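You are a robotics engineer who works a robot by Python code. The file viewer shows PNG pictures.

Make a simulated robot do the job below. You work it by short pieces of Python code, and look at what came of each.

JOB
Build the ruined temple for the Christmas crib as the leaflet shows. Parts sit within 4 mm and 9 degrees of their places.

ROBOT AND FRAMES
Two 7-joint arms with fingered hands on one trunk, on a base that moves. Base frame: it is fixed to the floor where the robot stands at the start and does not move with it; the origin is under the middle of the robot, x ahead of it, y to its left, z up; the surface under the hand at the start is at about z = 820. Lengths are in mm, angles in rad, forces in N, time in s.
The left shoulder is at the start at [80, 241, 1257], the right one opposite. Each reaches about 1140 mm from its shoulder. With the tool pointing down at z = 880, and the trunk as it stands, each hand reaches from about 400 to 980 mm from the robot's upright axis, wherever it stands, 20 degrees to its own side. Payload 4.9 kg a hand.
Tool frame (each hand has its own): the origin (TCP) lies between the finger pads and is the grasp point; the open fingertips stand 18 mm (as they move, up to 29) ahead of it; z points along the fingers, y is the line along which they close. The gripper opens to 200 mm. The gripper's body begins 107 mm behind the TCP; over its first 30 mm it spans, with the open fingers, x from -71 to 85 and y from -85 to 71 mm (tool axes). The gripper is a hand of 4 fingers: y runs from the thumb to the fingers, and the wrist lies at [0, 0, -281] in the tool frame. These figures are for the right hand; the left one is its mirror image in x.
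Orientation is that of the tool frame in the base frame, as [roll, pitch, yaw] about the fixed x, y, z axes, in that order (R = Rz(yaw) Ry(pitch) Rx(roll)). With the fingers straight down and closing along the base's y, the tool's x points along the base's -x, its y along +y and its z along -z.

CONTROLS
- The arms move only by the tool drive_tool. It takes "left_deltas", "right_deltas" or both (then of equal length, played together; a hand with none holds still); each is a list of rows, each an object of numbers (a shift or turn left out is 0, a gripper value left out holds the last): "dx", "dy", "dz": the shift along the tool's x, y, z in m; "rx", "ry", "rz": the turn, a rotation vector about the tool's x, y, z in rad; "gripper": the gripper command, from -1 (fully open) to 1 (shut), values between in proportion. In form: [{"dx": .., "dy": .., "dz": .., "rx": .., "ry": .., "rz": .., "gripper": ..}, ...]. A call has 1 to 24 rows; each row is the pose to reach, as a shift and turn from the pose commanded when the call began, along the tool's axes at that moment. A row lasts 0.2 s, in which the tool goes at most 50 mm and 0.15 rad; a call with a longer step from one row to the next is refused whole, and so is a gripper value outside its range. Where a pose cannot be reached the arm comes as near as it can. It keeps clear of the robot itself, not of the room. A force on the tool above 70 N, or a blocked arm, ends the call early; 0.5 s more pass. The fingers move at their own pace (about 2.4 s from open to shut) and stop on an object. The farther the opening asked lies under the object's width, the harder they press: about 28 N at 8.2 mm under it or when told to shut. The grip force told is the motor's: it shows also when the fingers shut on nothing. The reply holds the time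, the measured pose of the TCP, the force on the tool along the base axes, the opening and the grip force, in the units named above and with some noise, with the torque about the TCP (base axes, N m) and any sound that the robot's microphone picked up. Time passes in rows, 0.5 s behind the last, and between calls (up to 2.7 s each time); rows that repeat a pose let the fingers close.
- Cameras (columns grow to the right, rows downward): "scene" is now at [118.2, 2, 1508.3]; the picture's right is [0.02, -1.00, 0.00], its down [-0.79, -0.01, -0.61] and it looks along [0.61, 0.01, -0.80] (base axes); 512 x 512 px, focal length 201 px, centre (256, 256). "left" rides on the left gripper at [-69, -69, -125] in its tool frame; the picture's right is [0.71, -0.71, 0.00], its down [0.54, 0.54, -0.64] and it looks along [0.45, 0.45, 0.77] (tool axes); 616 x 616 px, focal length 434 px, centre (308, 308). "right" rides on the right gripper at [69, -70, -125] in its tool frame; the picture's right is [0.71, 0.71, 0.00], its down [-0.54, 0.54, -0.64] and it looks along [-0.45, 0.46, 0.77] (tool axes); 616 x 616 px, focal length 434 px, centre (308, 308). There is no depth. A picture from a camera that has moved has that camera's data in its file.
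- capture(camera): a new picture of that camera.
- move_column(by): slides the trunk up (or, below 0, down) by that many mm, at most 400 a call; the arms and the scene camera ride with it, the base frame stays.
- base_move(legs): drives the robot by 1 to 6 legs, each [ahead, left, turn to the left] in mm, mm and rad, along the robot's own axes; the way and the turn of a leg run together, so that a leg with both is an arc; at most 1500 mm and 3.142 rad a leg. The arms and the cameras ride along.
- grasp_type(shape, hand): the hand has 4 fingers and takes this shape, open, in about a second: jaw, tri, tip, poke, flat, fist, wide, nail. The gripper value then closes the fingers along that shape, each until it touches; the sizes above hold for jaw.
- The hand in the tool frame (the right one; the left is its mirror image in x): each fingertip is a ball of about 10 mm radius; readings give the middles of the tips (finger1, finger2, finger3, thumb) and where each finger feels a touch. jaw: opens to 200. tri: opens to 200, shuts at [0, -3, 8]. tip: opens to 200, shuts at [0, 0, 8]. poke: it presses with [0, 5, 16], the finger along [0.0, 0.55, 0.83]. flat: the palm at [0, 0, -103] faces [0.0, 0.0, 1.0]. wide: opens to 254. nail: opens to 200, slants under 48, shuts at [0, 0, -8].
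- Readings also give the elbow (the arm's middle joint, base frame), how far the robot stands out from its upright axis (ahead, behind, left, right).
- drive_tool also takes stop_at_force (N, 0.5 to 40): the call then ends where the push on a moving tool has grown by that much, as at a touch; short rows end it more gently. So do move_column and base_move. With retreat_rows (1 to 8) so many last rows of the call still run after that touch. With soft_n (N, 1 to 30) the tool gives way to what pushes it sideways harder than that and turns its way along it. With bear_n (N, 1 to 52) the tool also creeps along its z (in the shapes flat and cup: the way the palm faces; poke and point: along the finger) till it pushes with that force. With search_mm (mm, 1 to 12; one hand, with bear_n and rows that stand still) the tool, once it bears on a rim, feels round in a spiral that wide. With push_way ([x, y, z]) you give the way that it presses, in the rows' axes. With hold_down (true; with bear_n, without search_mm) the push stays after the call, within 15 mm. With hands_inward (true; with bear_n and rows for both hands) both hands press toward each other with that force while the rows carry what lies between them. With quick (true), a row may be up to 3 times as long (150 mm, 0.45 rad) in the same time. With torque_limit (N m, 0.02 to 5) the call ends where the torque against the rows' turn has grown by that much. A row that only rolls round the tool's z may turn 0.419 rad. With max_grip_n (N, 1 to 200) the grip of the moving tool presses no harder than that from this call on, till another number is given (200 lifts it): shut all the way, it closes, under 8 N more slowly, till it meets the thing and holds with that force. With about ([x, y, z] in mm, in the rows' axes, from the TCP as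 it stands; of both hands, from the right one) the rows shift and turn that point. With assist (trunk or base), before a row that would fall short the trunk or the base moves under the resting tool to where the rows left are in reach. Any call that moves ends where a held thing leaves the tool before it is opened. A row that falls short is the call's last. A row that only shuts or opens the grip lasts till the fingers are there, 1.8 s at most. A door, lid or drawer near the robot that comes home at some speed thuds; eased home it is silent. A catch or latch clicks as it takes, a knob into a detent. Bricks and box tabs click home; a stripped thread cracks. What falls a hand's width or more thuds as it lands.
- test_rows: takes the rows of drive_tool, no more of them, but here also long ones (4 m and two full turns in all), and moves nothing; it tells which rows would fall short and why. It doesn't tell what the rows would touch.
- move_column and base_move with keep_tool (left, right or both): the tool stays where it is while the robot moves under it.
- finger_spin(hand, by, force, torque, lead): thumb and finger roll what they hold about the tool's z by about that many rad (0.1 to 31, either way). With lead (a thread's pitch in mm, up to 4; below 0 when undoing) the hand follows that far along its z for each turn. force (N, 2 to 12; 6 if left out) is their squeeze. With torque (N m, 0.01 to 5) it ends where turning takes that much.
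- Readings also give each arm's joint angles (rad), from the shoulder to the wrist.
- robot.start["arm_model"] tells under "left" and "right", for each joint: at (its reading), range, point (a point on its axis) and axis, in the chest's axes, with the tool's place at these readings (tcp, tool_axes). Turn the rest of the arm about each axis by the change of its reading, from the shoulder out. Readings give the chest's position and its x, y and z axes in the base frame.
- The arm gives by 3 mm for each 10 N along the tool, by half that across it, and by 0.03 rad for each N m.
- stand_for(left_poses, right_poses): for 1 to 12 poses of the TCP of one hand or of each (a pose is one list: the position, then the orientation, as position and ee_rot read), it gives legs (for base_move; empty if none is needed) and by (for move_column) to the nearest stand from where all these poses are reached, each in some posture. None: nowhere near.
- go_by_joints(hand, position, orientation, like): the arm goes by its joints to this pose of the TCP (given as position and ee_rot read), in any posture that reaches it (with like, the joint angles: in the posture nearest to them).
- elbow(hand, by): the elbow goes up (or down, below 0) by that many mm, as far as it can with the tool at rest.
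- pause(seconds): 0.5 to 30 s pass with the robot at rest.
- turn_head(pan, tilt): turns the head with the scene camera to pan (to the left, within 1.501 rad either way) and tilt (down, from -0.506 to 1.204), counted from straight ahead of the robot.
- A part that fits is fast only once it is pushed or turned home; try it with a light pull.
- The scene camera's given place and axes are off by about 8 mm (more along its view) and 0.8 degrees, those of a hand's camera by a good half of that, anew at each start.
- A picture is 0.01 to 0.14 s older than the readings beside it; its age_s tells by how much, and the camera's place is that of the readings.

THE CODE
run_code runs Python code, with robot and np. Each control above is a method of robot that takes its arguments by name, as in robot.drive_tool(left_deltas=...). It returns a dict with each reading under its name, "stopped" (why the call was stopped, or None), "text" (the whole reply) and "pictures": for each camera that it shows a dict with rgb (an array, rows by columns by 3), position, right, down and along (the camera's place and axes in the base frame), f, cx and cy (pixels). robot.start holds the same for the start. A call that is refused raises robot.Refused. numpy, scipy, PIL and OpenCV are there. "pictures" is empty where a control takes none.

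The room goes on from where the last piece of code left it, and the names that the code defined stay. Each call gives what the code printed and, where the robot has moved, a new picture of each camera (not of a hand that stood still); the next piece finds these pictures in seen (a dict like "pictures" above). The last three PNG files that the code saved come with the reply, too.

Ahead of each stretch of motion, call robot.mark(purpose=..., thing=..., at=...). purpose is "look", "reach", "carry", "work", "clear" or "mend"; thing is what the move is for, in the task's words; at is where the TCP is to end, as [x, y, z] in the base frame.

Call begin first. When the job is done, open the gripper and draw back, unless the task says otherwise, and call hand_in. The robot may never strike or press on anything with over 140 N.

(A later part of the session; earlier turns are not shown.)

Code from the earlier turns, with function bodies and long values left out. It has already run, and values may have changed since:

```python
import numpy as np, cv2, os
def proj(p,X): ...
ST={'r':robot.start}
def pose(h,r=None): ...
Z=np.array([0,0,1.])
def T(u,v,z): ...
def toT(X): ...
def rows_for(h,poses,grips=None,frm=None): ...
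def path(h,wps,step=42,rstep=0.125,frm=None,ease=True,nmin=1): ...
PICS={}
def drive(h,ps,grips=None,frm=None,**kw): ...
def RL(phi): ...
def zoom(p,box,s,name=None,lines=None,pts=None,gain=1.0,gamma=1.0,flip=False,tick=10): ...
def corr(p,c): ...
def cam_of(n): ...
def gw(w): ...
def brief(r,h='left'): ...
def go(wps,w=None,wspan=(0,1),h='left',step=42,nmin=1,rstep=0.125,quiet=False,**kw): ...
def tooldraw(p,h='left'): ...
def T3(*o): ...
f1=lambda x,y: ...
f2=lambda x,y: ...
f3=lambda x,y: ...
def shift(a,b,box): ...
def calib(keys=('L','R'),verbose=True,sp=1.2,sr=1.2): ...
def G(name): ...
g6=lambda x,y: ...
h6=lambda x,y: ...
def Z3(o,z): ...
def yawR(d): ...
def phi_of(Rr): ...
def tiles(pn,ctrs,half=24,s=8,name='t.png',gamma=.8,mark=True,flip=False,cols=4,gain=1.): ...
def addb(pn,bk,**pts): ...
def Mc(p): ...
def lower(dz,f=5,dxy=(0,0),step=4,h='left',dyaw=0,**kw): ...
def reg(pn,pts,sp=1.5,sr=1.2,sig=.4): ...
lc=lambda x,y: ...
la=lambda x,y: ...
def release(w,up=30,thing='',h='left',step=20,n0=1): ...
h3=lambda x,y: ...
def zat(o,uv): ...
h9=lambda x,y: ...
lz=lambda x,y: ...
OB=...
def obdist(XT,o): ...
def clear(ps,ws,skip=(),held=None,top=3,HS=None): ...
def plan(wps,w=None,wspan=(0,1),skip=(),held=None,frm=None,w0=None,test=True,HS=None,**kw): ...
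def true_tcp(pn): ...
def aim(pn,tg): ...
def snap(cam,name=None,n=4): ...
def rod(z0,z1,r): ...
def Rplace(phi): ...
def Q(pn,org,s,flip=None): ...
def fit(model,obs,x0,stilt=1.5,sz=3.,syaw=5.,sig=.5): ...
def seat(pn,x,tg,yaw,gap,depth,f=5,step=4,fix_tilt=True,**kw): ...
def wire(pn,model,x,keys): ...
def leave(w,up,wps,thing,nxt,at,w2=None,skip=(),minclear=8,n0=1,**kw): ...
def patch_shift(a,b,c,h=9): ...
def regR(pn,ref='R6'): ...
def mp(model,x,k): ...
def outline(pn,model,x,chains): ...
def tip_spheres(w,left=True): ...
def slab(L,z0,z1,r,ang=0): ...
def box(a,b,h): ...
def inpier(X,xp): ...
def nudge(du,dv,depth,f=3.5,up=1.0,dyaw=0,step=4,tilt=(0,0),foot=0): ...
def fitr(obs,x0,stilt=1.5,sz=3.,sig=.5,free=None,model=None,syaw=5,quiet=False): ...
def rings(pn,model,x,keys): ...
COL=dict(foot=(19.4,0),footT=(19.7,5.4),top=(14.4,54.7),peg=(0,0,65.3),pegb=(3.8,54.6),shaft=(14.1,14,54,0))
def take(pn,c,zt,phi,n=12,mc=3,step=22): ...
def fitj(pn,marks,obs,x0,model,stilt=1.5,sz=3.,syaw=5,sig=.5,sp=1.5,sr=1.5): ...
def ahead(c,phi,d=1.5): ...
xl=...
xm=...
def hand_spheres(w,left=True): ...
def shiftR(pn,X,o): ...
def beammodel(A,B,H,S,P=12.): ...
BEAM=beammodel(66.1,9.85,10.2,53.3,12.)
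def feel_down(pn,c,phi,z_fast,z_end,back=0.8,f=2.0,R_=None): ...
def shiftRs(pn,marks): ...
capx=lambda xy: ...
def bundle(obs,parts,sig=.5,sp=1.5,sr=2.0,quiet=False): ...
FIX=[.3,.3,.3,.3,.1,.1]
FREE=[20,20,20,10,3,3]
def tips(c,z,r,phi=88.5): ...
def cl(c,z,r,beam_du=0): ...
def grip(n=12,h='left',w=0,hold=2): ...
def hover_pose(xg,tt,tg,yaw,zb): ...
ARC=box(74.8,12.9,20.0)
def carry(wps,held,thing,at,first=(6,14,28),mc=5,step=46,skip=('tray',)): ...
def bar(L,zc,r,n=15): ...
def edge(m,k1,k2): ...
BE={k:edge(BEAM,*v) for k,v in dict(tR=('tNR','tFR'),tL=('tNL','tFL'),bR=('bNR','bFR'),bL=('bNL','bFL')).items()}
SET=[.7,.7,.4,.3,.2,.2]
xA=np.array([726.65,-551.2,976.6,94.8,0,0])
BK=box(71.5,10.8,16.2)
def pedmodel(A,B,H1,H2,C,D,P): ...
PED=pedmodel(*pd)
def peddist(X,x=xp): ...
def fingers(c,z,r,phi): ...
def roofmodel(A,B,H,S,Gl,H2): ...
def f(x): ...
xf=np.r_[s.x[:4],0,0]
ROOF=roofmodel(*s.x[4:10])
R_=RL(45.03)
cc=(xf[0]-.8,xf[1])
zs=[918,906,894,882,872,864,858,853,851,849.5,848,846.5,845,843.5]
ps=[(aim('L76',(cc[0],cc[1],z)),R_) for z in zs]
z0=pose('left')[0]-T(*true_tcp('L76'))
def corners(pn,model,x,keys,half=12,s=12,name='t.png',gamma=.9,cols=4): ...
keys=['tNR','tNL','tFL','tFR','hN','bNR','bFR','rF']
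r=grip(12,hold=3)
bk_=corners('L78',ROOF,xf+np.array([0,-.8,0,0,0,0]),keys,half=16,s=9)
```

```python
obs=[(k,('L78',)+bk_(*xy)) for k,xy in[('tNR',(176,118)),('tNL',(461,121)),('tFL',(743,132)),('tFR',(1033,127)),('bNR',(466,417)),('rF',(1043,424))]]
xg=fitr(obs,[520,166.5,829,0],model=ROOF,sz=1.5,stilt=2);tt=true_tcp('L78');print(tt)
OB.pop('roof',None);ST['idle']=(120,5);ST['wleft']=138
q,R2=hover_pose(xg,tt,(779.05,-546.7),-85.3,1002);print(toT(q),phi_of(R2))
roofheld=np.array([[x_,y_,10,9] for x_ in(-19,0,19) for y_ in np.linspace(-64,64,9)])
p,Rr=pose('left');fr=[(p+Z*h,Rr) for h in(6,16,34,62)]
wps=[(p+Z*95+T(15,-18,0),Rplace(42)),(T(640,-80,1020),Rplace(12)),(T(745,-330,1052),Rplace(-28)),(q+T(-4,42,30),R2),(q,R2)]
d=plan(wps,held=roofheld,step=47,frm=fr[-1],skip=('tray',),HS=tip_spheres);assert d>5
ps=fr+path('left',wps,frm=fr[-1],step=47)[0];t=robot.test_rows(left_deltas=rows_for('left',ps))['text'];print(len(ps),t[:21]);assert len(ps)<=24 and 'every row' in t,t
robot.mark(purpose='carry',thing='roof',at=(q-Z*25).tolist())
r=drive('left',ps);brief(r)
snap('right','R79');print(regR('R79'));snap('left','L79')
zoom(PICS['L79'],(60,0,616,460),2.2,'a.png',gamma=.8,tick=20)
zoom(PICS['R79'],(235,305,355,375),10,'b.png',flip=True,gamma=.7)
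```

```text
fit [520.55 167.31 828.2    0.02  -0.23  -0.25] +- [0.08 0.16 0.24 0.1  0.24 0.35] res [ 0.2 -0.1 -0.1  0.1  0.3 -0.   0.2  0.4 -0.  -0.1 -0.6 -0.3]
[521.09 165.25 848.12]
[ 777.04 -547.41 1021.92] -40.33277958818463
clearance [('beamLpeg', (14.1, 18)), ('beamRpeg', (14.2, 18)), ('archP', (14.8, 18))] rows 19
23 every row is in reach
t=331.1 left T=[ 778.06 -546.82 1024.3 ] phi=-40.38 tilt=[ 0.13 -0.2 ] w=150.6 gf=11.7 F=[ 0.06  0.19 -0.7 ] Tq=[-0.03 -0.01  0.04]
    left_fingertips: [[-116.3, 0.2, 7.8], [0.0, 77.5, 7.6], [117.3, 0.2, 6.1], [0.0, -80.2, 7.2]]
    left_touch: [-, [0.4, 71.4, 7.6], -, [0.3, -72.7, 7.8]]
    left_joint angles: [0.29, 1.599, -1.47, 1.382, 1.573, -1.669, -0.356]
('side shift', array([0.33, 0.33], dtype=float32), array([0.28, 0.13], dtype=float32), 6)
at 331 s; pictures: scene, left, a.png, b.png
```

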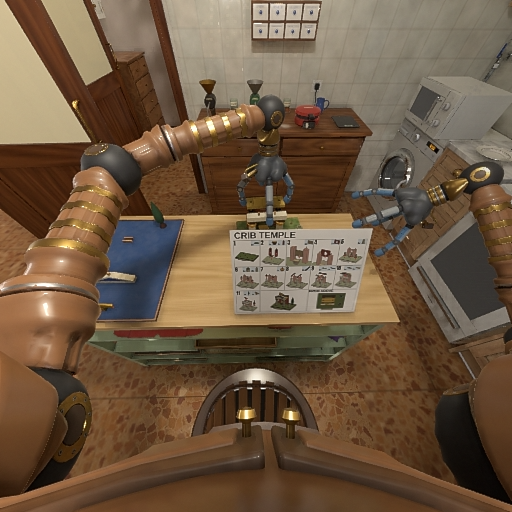

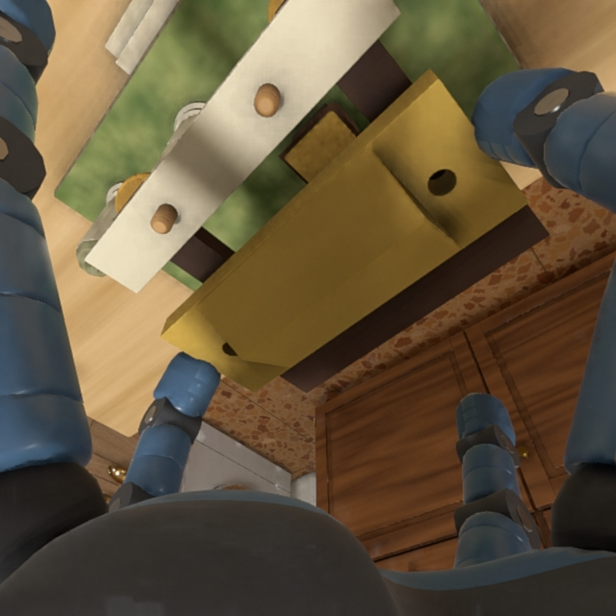

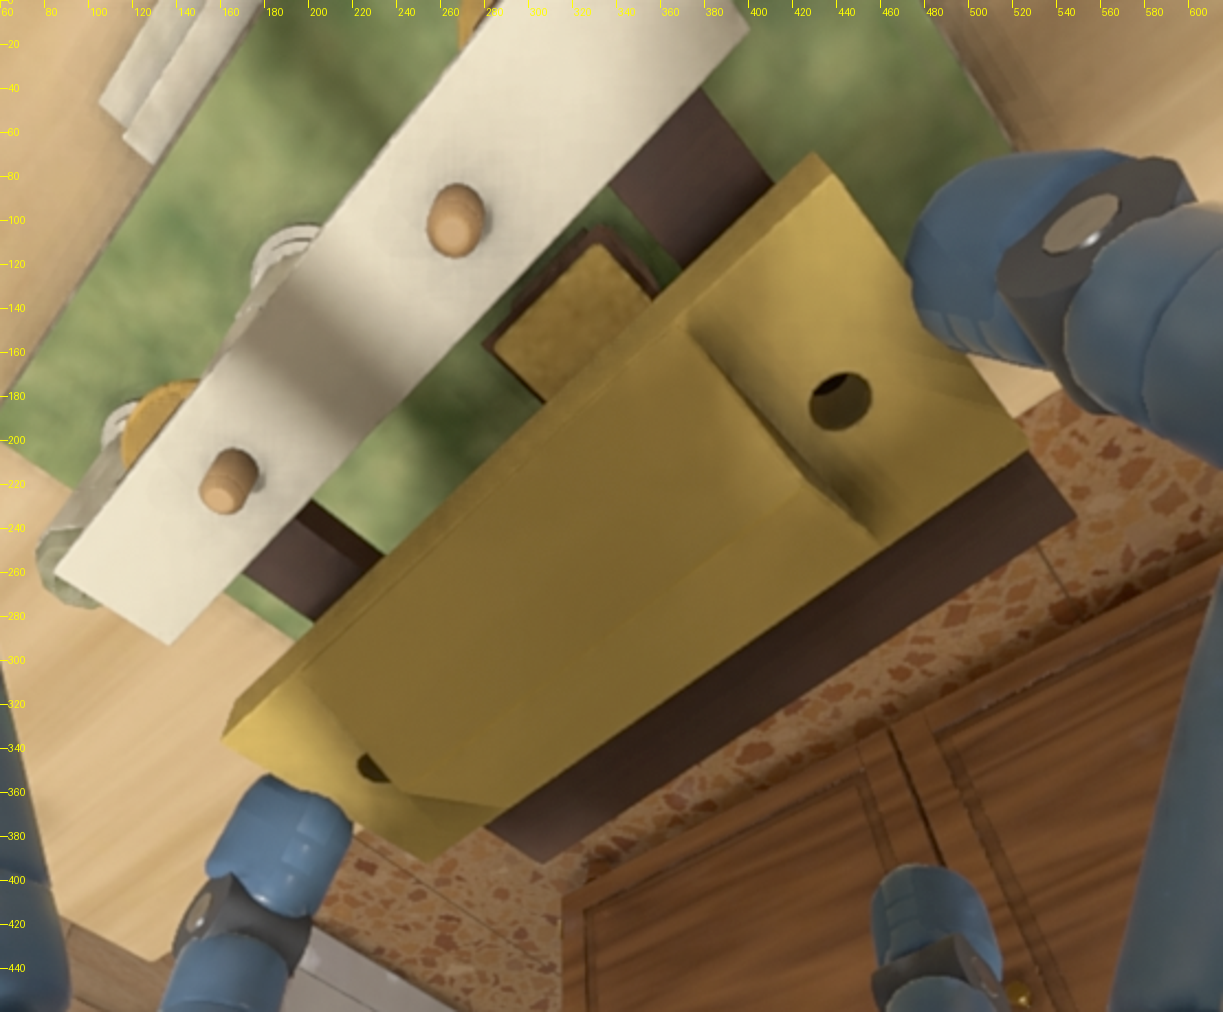

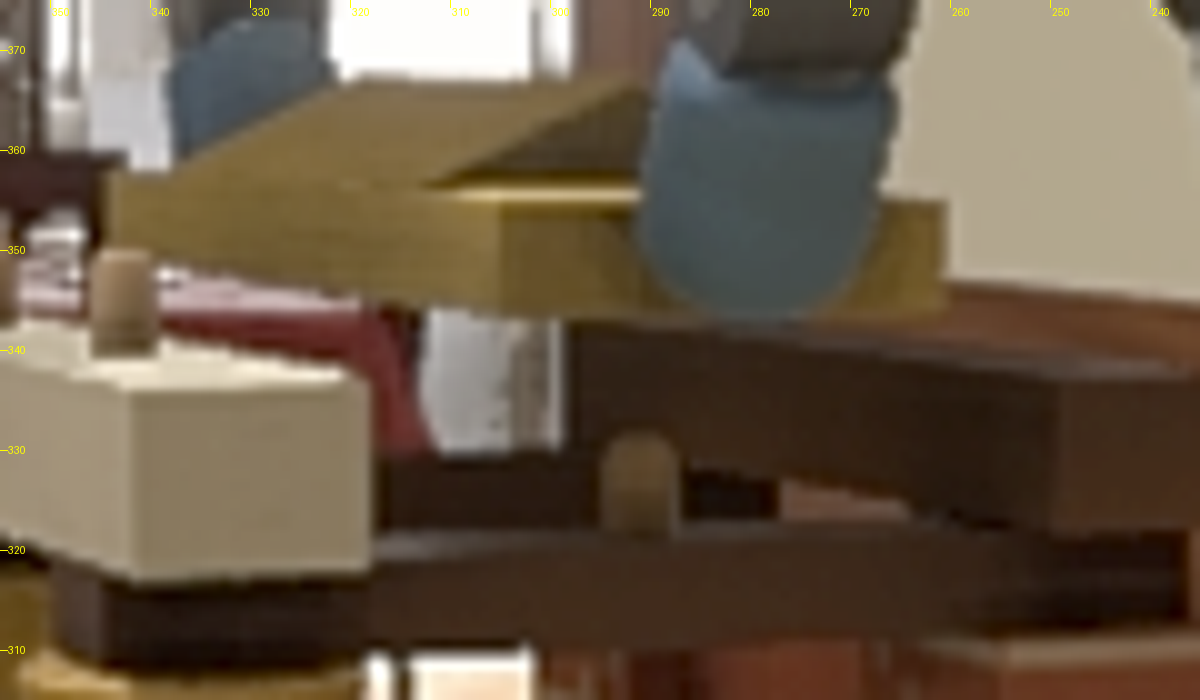

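```python
a=Q('L79',(60,0),2.2);e=Q('R79',(235,305),10,(1200,700))
parts=dict(roof=(ROOF,[779,-546,1004,-85.3,0,0],FREE),arc=(ARC,xA,[.8,.8,.5,.4,.4,.2]),bk=(BK,[832,-542.7,977.3,94.75,0,0],[.8,.8,.8,.4,.4,.4]),bL=(BEAM,[774.7,-492.3,966.4,4.6,0,0],SET),bR=(BEAM,[783.5,-601.2,966.5,4.7,0,0],SET))
O=[('roof',k,o) for k,o in [('bNR',a(813,152)),('tNR',a(831,174)),('tNL',a(1029,449)),('hN',a(840,402)),('tFL',a(426,864)),('tFR',a(220,739)),('bFR',a(236,703)),('tFL',e(948,201)),('bFL',e(947,312)),('tFR',e(499,205)),('bFR',e(499,317)),('tNR',e(107,172))]]
O+=[('arc',k,o) for k,o in [('tNL',a(53,573)),('tNR',a(168,646)),('tFR',a(750,30)),('tNR',e(371,381)),('bNR',e(371,571)),('tNL',e(131,392)),('bNL',e(131,581)),('pN',e(123,249))]]+[('arc','pN',a(222,497),1),('arc','pF',a(453,234),1)]
O+=[('bk',k,o) for k,o in [('tNR',a(543,864)),('tFR',a(1077,516)),('tNL',e(1058,379)),('bNL',e(1056,531))]]
O+=[('bL',BE['tL'],o,.7) for o in(a(705,93),a(770,180))]+[('bL',BE['tR'],o,.7) for o in(a(610,188),a(680,268))]+[('bR',BE['tR'],o,.7) for o in(a(246,577),a(310,620))]+[('bR',BE['tL'],o,.7) for o in(a(298,515),a(360,567))]+[('bR',BE['bL'],o,.7) for o in(a(313,499),a(383,554))]+[('bR','peg',e(640,432)),('bR','tNL',e(50,565),1.5)]
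O+=[(None,'s1',a(153,165),1.2),(None,'s2',a(123,139),1.2)]
F5=bundle(O,parts);x=F5['roof']
pg=[np.array(mp(BEAM,F5['bL'],'peg')),np.array(mp(BEAM,F5['bR'],'peg'))]
print('holes',np.round(mp(ROOF,x,'hN'),1),np.round(mp(ROOF,x,'hF'),1),'pegs',pg,(pg[0]+pg[1])/2,np.degrees(np.arctan2(*(pg[1]-pg[0])[1::-1])),np.linalg.norm(pg[1]-pg[0]),true_tcp('L79'),(F5['arc']+F5['bk'])/2)
```

```text
roof [ 781.63 -547.42 1002.9   -85.41    0.16    0.01] +- [0.38 0.35 0.42 0.12 0.28 0.18]
arc [ 725.84 -551.89  976.77   94.78   -0.07    0.11] +- [0.37 0.34 0.35 0.12 0.32 0.16]
bk [ 832.78 -542.86  978.04   94.99   -0.06    0.17] +- [0.45 0.38 0.48 0.25 0.39 0.29]
bL [ 774.68 -492.04  966.43    4.54    0.      0.01] +- [0.7  0.35 0.39 0.28 0.2  0.2 ]
bR [ 783.5  -601.    966.49    4.6    -0.04    0.04] +- [0.5  0.39 0.34 0.28 0.2  0.2 ]
L79 dp [-0.2  0.2  2.3  0.5  0.1 -0.9]
R79 dp [ 0.  -0.1  0.   3.5  0.1 -0.4]
big res: [('roof', 'tNL', 'L79', [0.7, -0.9]), ('roof', 'bFR', 'L79', [-0.5, -1.5]), ('arc', 'pN', 'L79', [-1.3, 1.3]), ('bR', '*', 'L79', [-1.5]), ('bR', 'tNL', 'R79', [-0.2, 1.1]), (None, 's1', 'L79', [-0.1, 1.0])] rms 0.8
holes [ 777.3 -492.5 1015.2] [ 786.1 -602.3 1015.2] pegs [array([ 774.68, -492.04,  988.63]), array([ 783.48, -600.98,  988.69])] [ 779.08 -546.51  988.66] -85.38102669044623 109.3005573066166 [ 779.13 -547.84 1022.8 ] [ 779.31 -547.38  977.4    94.88   -0.06    0.14]
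at 331 s; pictures: none, as the robot has not moved
```

```python
x=F5['roof'].copy()
r=seat('L79',x,(779.1,-546.75),-85.35,x[2]-992,20,f=4,fix_tilt=False)
snap('right','R80');print(regR('R80'));snap('left','L80')
zoom(PICS['R80'],(235,295,355,365),10,'b.png',flip=True,gamma=.7)
```

```text
shift [-2.53  0.67  0.  ] z start 1024.3
STOPPED: stopped in row 8 (left hand): the force on the tool changed by as much as was asked; the commanded pose now lies on the row's line, as far along as the tool got
t=333.3 left T=[ 776.12 -548.17  997.8 ] phi=-40.38 tilt=[ 0.14 -0.31] w=149.9 gf=12.1 F=[-0.25 -0.13  0.4 ] Tq=[ 0.06 -0.    0.01]
    left_fingertips: [[-116.3, 0.2, 7.8], [0.0, 77.5, 7.6], [117.3, 0.2, 6.1], [0.0, -80.2, 7.2]]
    left_touch: [-, [0.0, 71.2, 7.5], -, [-0.3, -72.6, 8.1]]
    left_joint angles: [0.295, 1.56, -1.482, 1.398, 1.539, -1.648, -0.347]
    stopped in row 8 (left hand): the force on the tool changed by as much as was asked; the commanded pose now lies on the row's line, as far along as the tool got
sank 26.5 foot z ~ 976.4004544204385
('side shift', array([0.12, 0.48], dtype=float32), array([0.31, 0.18], dtype=float32), 6)
at 333 s; pictures: scene, left, b.png
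```

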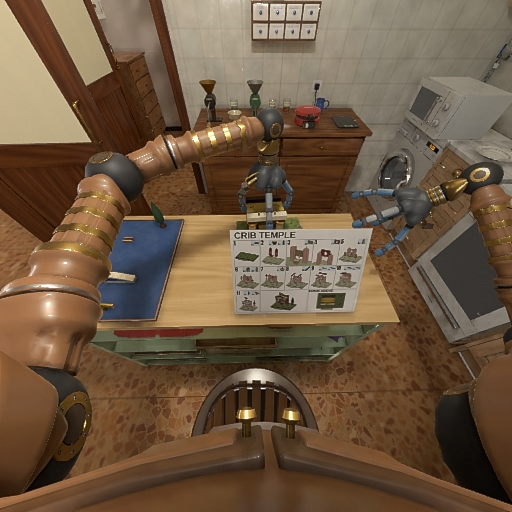

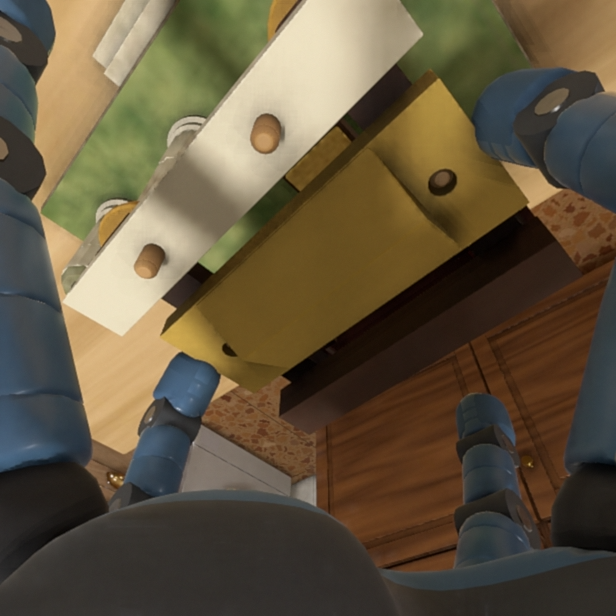

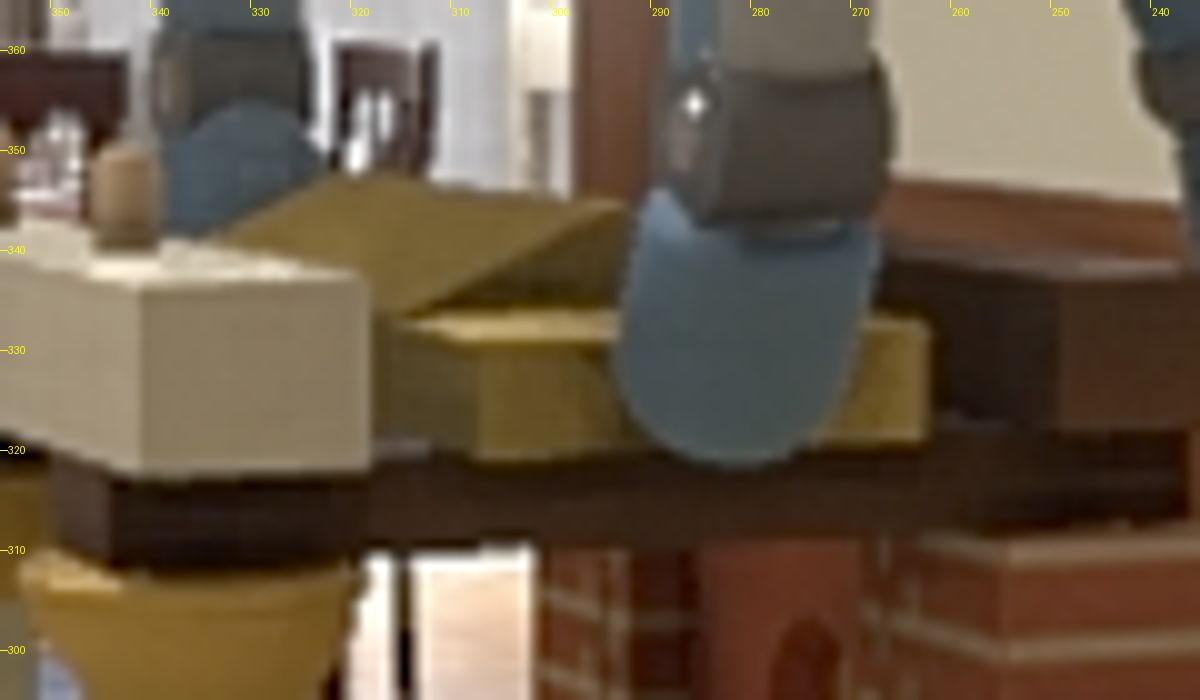

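```python
OB['roofP']=(779.1,-546.7,27,72,4.65,976,989,0);OB['ridge']=(779.1,-546.7,20,46,4.65,976,1002,0)
def leave2(w,up,wps,thing,nxt,at,w2=None,skip=(),minclear=6,step=46,wspan=(.15,.75),HS=tip_spheres,n0=1):
    p,Rr=pose('left');ds=[]
    for idle in((144,-12),(117,7)):
        ST['idle']=idle;fr=(p+Z*up,Rr);ds.append(plan(wps,w=w2,wspan=wspan,w0=w,skip=skip,HS=HS,frm=fr,step=step))
    assert min(ds)>minclear,ds
    ps0=[(p,Rr)]*n0+path('left',[fr],step=30,ease=False)[0];ps=path('left',wps,frm=fr,step=step)[0]
    t=robot.test_rows(left_deltas=rows_for('left',ps))['text'];assert 'every row' in t,t
    robot.mark(purpose='clear',thing=thing,at=fr[0].tolist())
    r=drive('left',ps0,[gw(w)]+[None]*30);ST['wleft']=w
    robot.mark(purpose='reach',thing=nxt,at=T(*at).tolist())
    return go(wps,w=w2,wspan=wspan,step=step)
wps=[(T(765,-440,1062),RL(-33)),(T(700,-240,1035),RL(-5)),(T(570,-5,950),RL(38)),(T(551.5,32,920),RL(45)),(T(550.7,33.5,905),RL(45))]
r=leave2(164,50,wps,'roof','pediment',(550.7,33.5,861),w2=40)
snap('left','L81')
zoom(PICS['L81'],(110,40,530,420),2.8,'a.png',gamma=.9,tick=20)
```

```text
clearance [('pedpeg', (16.8, 15)), ('ped7', (18.3, 15)), ('ped6', (21.2, 15))] rows 16
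clearance [('pedpeg', (16.8, 15)), ('ped7', (18.3, 15)), ('ped6', (21.2, 15))] rows 16
t=340.2 left T=[549.88  31.67 904.9 ] phi=45.28 tilt=[-0.02  0.11] w=39.4 gf=0.1 F=[ 0.22  0.66 -0.6 ] Tq=[-0.   -0.03  0.02]
    left_fingertips: [[-138.9, -0.3, -6.8], [-0.7, 28.6, 8.4], [145.8, -0.1, -12.4], [0.2, -29.9, 7.8]]
    left_joint angles: [1.607, 1.388, -1.587, 2.033, 1.396, -1.637, 0.466]
at 340 s; pictures: scene, left, a.png
```

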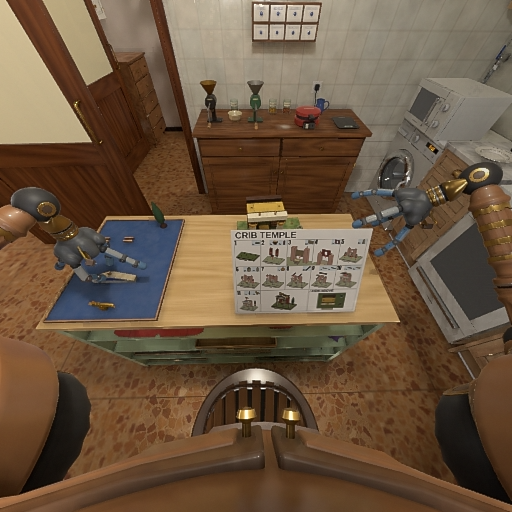

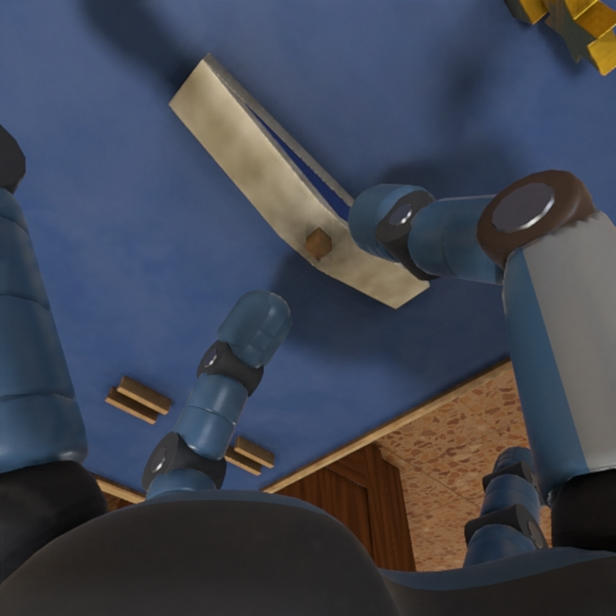

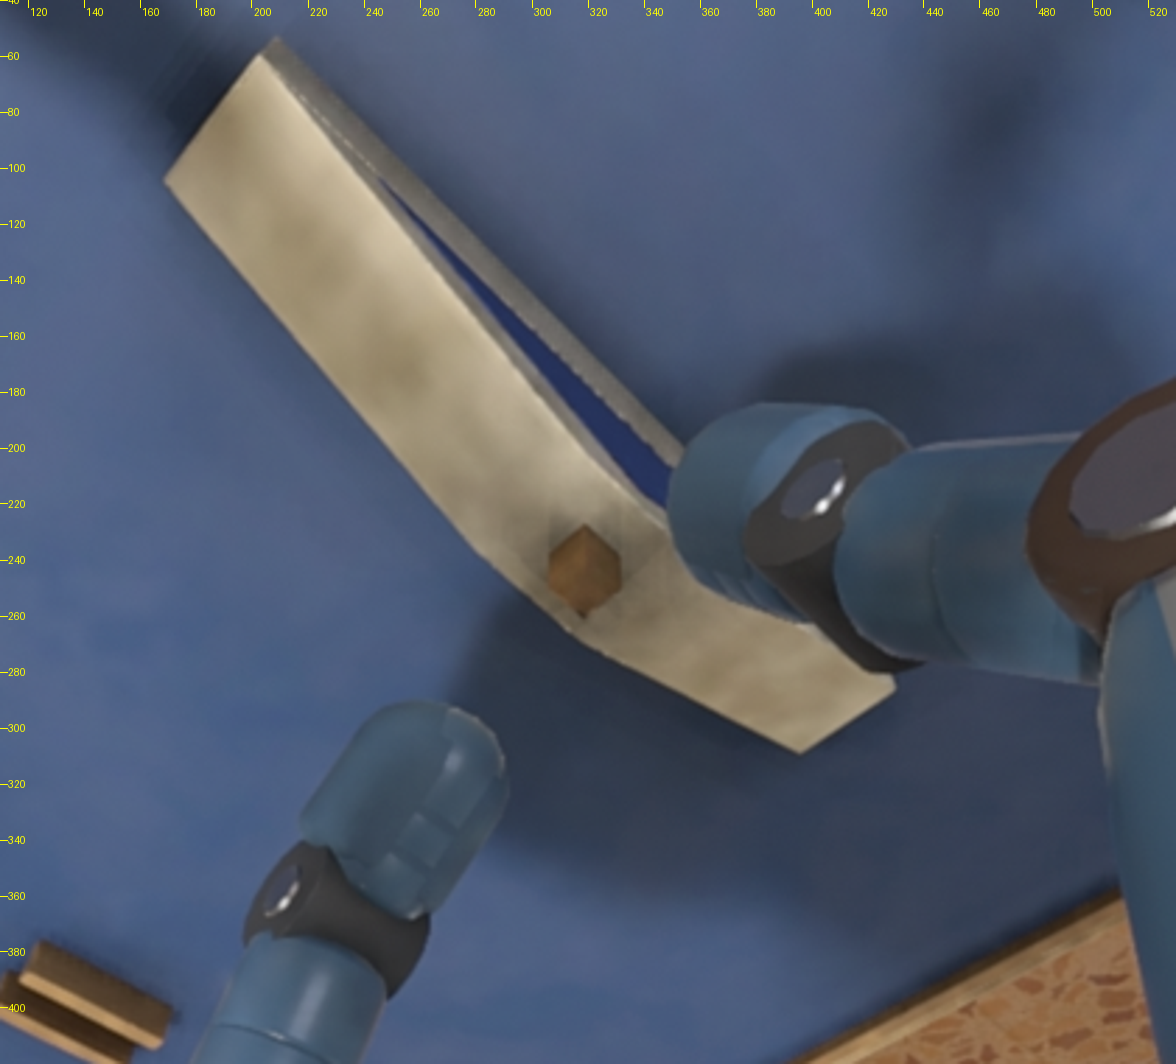

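```python
a=Q('L81',(110,40),2.8)
obs=[('bNL',a(277,36)),('tNL',a(260,55)),('tNR',a(163,180)),('tFR',a(800,754)),('tFL',a(897,688)),('qNL',a(585,524)),('pFR',a(582,619))]
xq=fitr(obs,[550.7,33.5,828.7,90],model=PED,sz=1.5,stilt=.3);print(true_tcp('L81'))
assert np.linalg.norm(xq[:2]-[550.7,33.5])<4
phi=xq[3]-45
wp=[(aim('L81',(xq[0],xq[1],890)),RL(phi)),(aim('L81',(xq[0],xq[1],xq[2]+32)),RL(phi))]
print(plan(wp,skip=tuple(f'ped{i}' for i in range(8))+('pedpeg',),HS=tip_spheres,step=16))
r=go(wp,step=16);r=grip(12,hold=3);ST['Rg']=pose('left')[1]
snap('left','L82');keys=['bNL','tNL','tNR','tFR','tFL','qNL','pFR','bFL'];bk_=corners('L82',PED,xq,keys,half=16,s=9);print(true_tcp('L82'))
```

```text
fit [550.29  33.42 828.58  89.82   0.28  -0.03] +- [0.15 0.1  0.27 0.09 0.22 0.15] res [-0.1 -0.  -0.4 -0.1  0.2  0.2  0.1 -0.2 -0.4  0.6 -0.1 -0.5  0.6  0. ]
[551.23  31.93 905.1 ]
clearance [('tray', (8.9, 3)), ('star', (32.6, 3)), ('startail', (40.8, 3))] rows 4
8.9
t=341.5 left T=[549.2   34.33 859.9 ] phi=44.82 tilt=[-0.03  0.23] w=39.4 gf=0.2 F=[-0.98 -0.09 -0.5 ] Tq=[0.02 0.   0.  ]
    left_fingertips: [[-144.6, 0.6, -13.3], [-0.7, 28.6, 8.4], [145.8, -0.1, -12.4], [0.2, -29.9, 7.8]]
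    left_joint angles: [1.616, 1.34, -1.66, 2.011, 1.321, -1.59, 0.44]
t=343.4 left T=[549.1   34.36 860.  ] phi=44.82 tilt=[-0.03  0.23] w=20.1 gf=12.1 F=[-0.13 -0.06  0.2 ] Tq=[-0.03 -0.04 -0.02]
    left_mean force: [-0.06, 0.03, 0.1]
    left_fingertips: [[-127.7, -0.1, 1.1], [0.1, 20.1, 8.5], [126.6, -0.2, 0.2], [0.1, -18.0, 7.5]]
    left_touch: [-, [0.1, 13.3, 8.2], -, [0.3, -11.5, 7.7]]
    left_joint angles: [1.616, 1.34, -1.66, 2.011, 1.321, -1.59, 0.44]
[550.18  34.28 860.77]
at 343 s; pictures: scene, left, t.png
```

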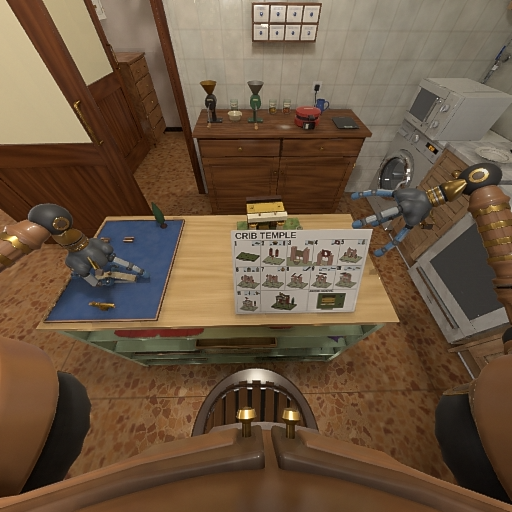

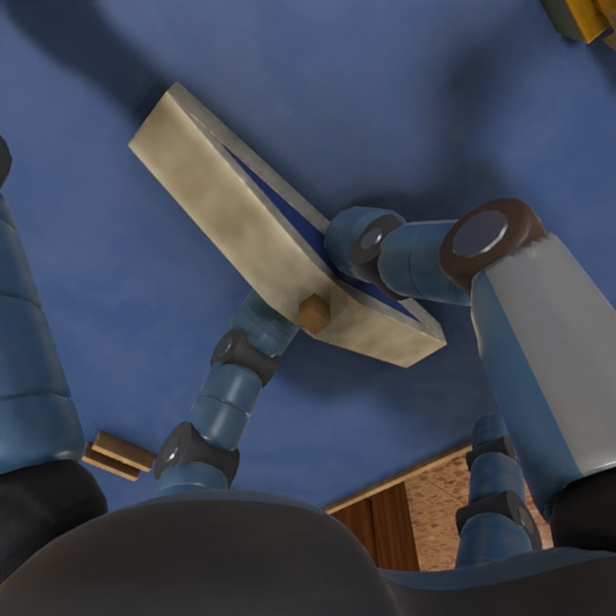

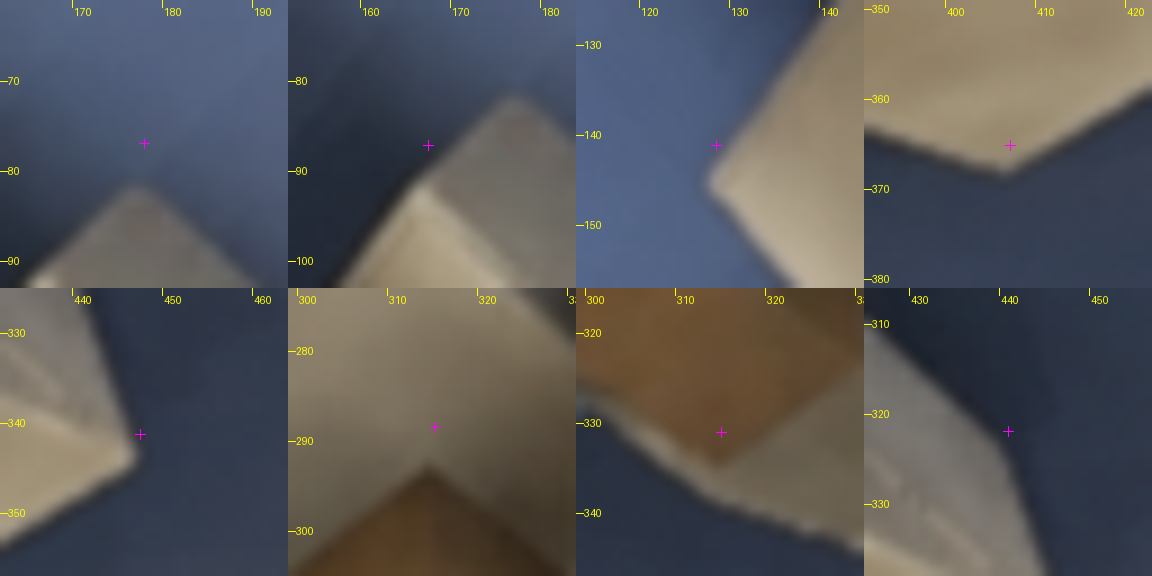

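```python
obs=[(k,('L82',)+bk_(*xy)) for k,xy in[('bNL',(137,183)),('tNL',(420,186)),('tNR',(706,183)),('tFR',(1005,177)),('tFL',(138,460)),('qNL',(429,465)),('pFR',(719,470)),('bFL',(1003,447))]]
xg=fitr(obs,[550.5,33.5,829,90],model=PED,sz=1.5,stilt=2);tt=true_tcp('L82');print(tt)
for k in [f'ped{i}' for i in range(8)]+['pedpeg']: OB.pop(k,None)
ST['idle']=(117,7);ST['wleft']=20
q,R2=hover_pose(xg,tt,(726.2,-551.6),94.8,1021);print(toT(q),phi_of(R2))
pedheld=np.array([[x_,0,21,12] for x_ in np.linspace(-68,68,13)])
p,Rr=pose('left');fr=[(p+Z*h,Rr) for h in(6,18,40)]
wps=[(p+Z*80+T(15,-15,0),Rr),(T(670,-150,1030),Rplace(47)),(T(712,-360,1078),R2),(q+T(-3,40,24),R2),(q,R2)]
d=plan(wps,held=pedheld,step=47,frm=fr[-1],skip=('tray',),HS=tip_spheres);assert d>5
ps=fr+path('left',wps,frm=fr[-1],step=47)[0];t=robot.test_rows(left_deltas=rows_for('left',ps))['text'];print(len(ps),t[:21]);assert len(ps)<=24 and 'every row' in t,t
robot.mark(purpose='carry',thing='pediment',at=(q-Z*24).tolist())
r=drive('left',ps);brief(r)
snap('right','R83');print(regR('R83'));snap('left','L83')
zoom(PICS['L83'],(30,30,500,440),2.6,'a.png',gamma=.8,tick=20)
zoom(PICS['R83'],(295,305,395,405),10,'b.png',flip=True,gamma=.8)
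```

```text
fit [551.22  33.94 829.6   89.84   0.12   0.05] +- [0.13 0.08 0.18 0.08 0.25 0.13] res [-0.2 -0.2 -0.1  0.   0.1  0.2  0.1 -0.7 -0.2 -0.   0.2 -0.1 -0.1 -0.1  0.   0.9]
[550.18  34.28 860.77]
[ 725.13 -551.36 1052.17] 49.780196883914876
clearance [('archpegs', (10.0, 15)), ('archP', (22.1, 15)), ('CMpeg', (27.9, 15))] rows 16
19 every row is in reach
t=348.4 left T=[ 724.55 -552.99 1056.1 ] phi=49.57 tilt=[0.08 0.12] w=20.1 gf=12.1 F=[-0.03  0.85 -0.7 ] Tq=[-0.03 -0.01 -0.01]
    left_fingertips: [[-115.8, -0.2, 6.4], [0.1, 20.1, 8.5], [115.3, 0.4, 5.9], [0.1, -18.0, 7.5]]
    left_touch: [-, [-0.2, 12.5, 8.0], -, [0.5, -11.0, 7.7]]
    left_joint angles: [0.339, 1.677, -1.491, 1.555, 1.67, -1.651, 1.344]
('side shift', array([-0. ,  0.3], dtype=float32), array([0.34, 0.18], dtype=float32), 6)
at 348 s; pictures: scene, left, a.png, b.png
```

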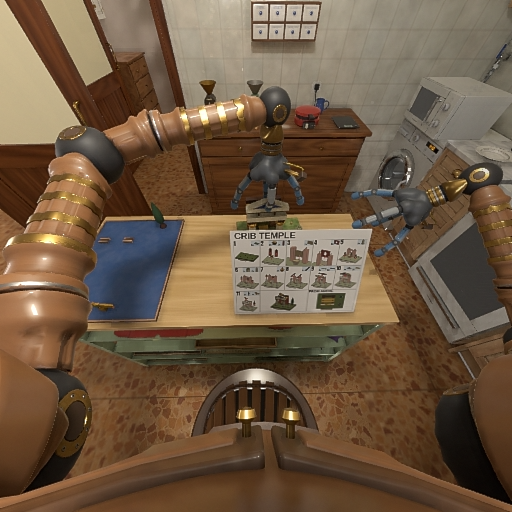

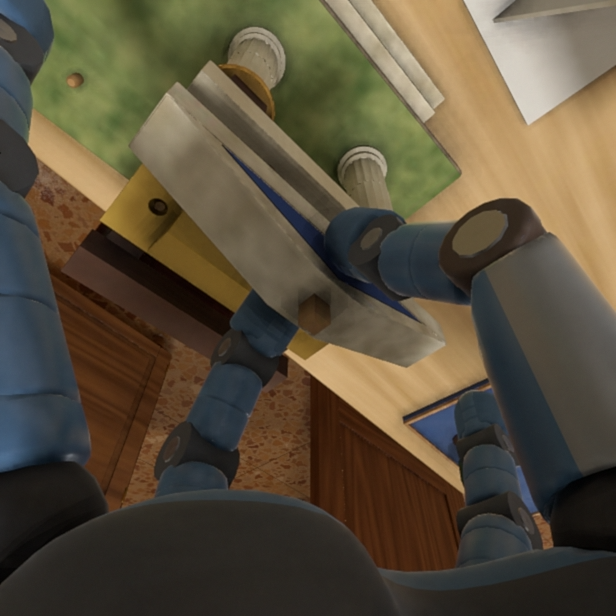

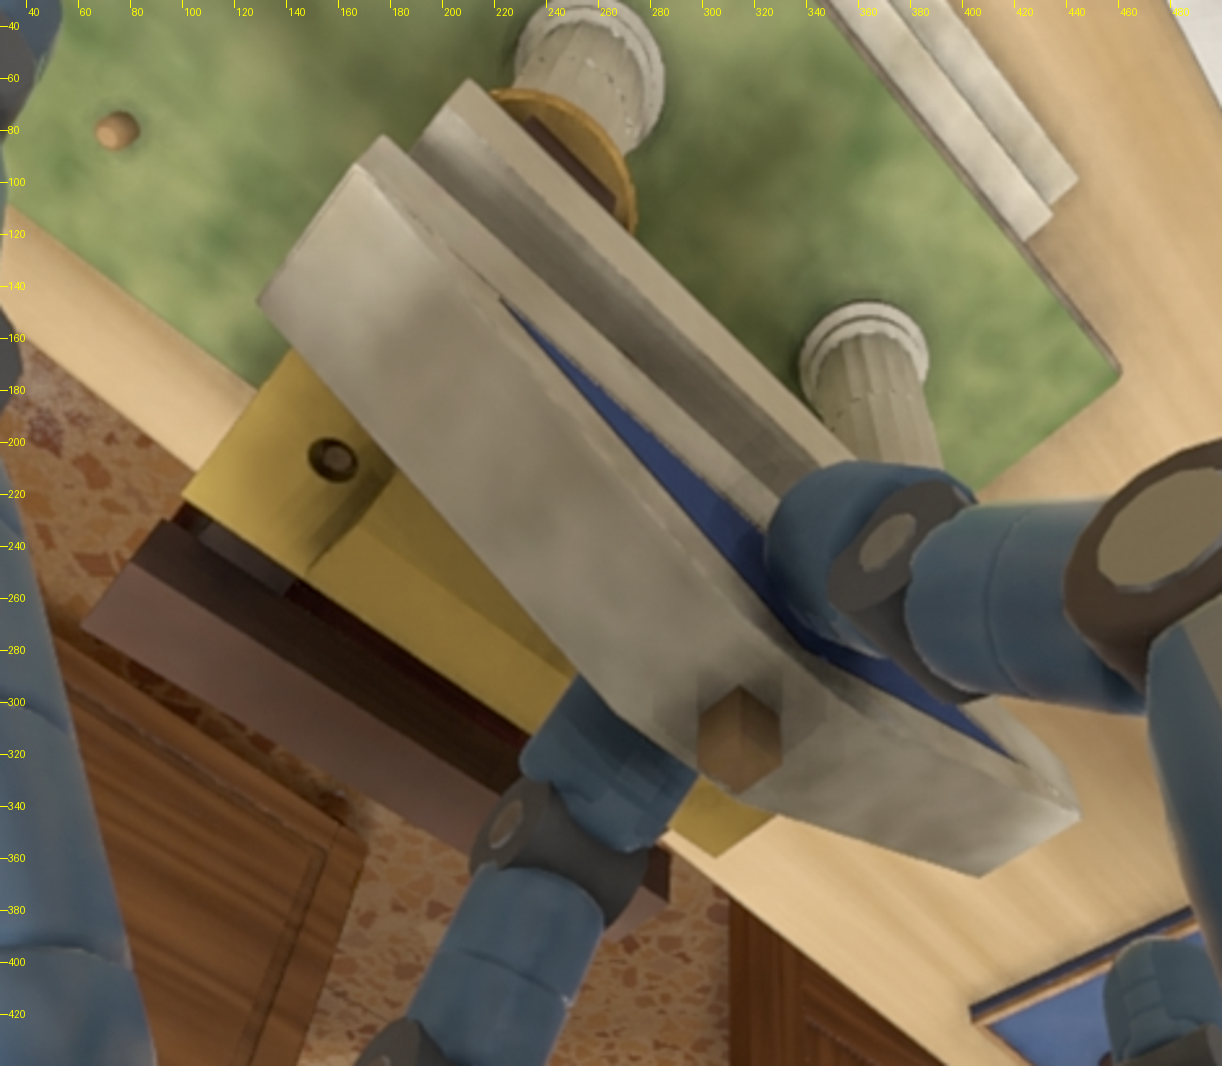

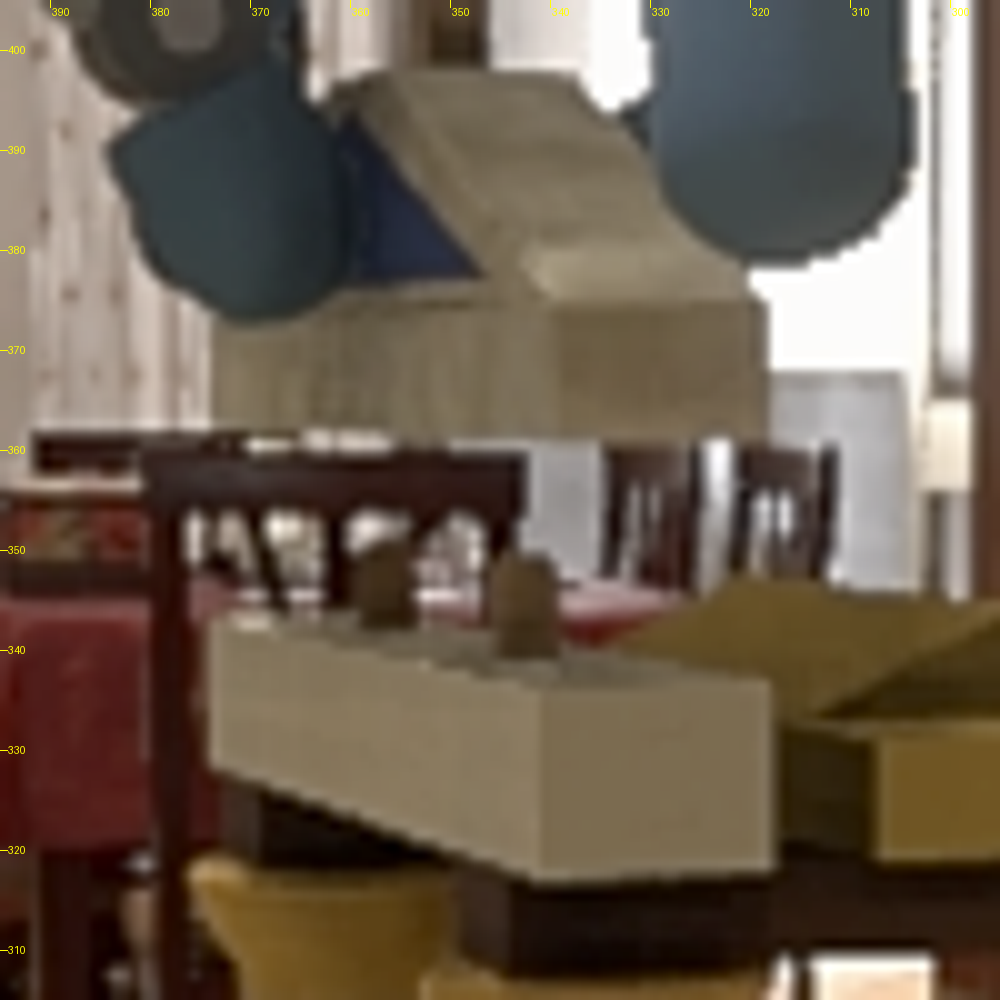

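```python
a=Q('L83',(30,30),2.6);e=Q('R83',(295,305),10,(1000,1000))
AE={k:edge(ARC,*v) for k,v in dict(tL=('tNL','tFL'),bL=('bNL','bFL')).items()}
parts=dict(ped=(PED,[726,-552,1024,94.8,0,0],FREE),arc=(ARC,[726.2,-551.6,976.7,94.8,0,0],[.8,.8,.5,.4,.4,.2]),bk=(BK,[832.4,-542.8,977.8,94.85,0,0],[.7,.7,.6,.4,.4,.4]),roof=(ROOF,[779.1,-546.75,976.7,-85.35,0,0],[.8,.8,.5,.4,.4,.4]),colL=(COL,xl,FIX),colM=(COL,xm,FIX))
O=[('ped',k,o) for k,o in [('bNL',a(383,134)),('tNL',a(358,165)),('tNR',a(256,301)),('tFR',a(980,878)),('tFL',a(1081,817)),('qNL',a(741,684)),('pFR',a(737,795)),('tNR',e(768,300)),('bNR',e(768,438)),('tNL',e(553,301)),('bNL',e(552,440)),('bFL',e(211,431))]]
O+=[('arc',k,o) for k,o in [('bNL',a(469,78)),('tNL',a(448,103)),(AE['tL'],a(810,472)),(AE['bL'],a(850,455)),('tNR',e(773,681)),('bNR',e(775,869)),('tNL',e(540,687)),('bNL',e(536,881)),('tFL',e(209,622)),('bFL',e(209,765)),('pN',e(525,553)),('pF',e(383,541))]]
O+=[('roof',k,o,.7) for k,o in[('tFL',a(182,495)),('hF',a(333,459)),('tNL',a(716,858))]]+[('bk',k,o,.7) for k,o in[('tNR',a(82,625)),('tNL',a(130,562)),('bNL',a(163,519)),('tFL',a(670,902))]]
O+=[(None,k,o,1.2) for k,o in[('tr',a(112,133)),('FL',a(1120,378)),('s3',a(1026,241)),('s4',a(1053,215))]]+[('colL','footT',o,.8) for o in(a(801,365),a(928,360))]+[('colM','footT',o,.8) for o in(a(515,65),a(664,80))]
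F6=bundle(O,parts);x=F6['ped'];print(true_tcp('L83'))
```

```text
ped [ 726.55 -551.87 1022.68   94.57    0.3     0.27] +- [0.36 0.35 0.39 0.11 0.28 0.14]
arc [ 727.12 -551.66  977.33   94.28    0.21    0.15] +- [0.35 0.33 0.39 0.13 0.3  0.14]
bk [ 833.   -542.48  978.39   95.23    0.08    0.3 ] +- [0.45 0.36 0.47 0.28 0.38 0.31]
roof [ 779.49 -546.66  976.86  -84.98   -0.03    0.13] +- [0.44 0.36 0.43 0.25 0.39 0.3 ]
L83 dp [ 0.2 -0.8  1.6 -0.   0.8 -1.5]
R83 dp [ 0.1 -0.1  0.   2.2 -1.2  1.1]
big res: [('ped', 'tFR', 'L83', [-0.9, -0.1]), ('arc', 'tNL', 'L83', [-0.9, 0.9]), ('arc', '*', 'L83', [2.9]), ('arc', '*', 'L83', [-1.0]), (None, 'tr', 'L83', [-1.9, 0.5]), (None, 'FL', 'L83', [1.4, 1.1]), (None, 's3', 'L83', [0.4, 1.6])] rms 1.08
[ 724.96 -552.08 1054.18]
at 348 s; pictures: none, as the robot has not moved
```

```python
x=F6['ped'].copy()
r=seat('L83',x,(727.0,-551.7),94.4,x[2]-1012,20,f=4,fix_tilt=False)
snap('right','R84');print(regR('R84'));snap('left','L84')
zoom(PICS['R84'],(295,295,395,395),10,'b.png',flip=True,gamma=.8)
```

```text
shift [0.45 0.18 0.  ] z start 1056.1
STOPPED: stopped in row 8 (left hand): the force on the tool changed by as much as was asked; the commanded pose now lies on the row's line, as far along as the tool got
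t=350.7 left T=[ 724.75 -552.11 1031.1 ] phi=49.57 tilt=[0.08 0.18] w=20.7 gf=12.0 F=[-0.12  0.89  1.2 ] Tq=[-0.01  0.    0.06]
    left_fingertips: [[-115.8, -0.2, 6.4], [0.6, 20.0, 7.2], [115.3, 0.4, 5.9], [0.1, -18.0, 7.5]]
    left_touch: [-, [-0.3, 14.1, 7.4], -, [0.3, -11.2, 7.9]]
    left_joint angles: [0.339, 1.642, -1.506, 1.559, 1.635, -1.634, 1.346]
    stopped in row 8 (left hand): the force on the tool changed by as much as was asked; the commanded pose now lies on the row's line, as far along as the tool got
sank 25.0 foot z ~ 997.6775885533426
('side shift', array([0.02, 0.38], dtype=float32), array([0.3 , 0.18], dtype=float32), 6)
at 351 s; pictures: scene, left, b.png
```

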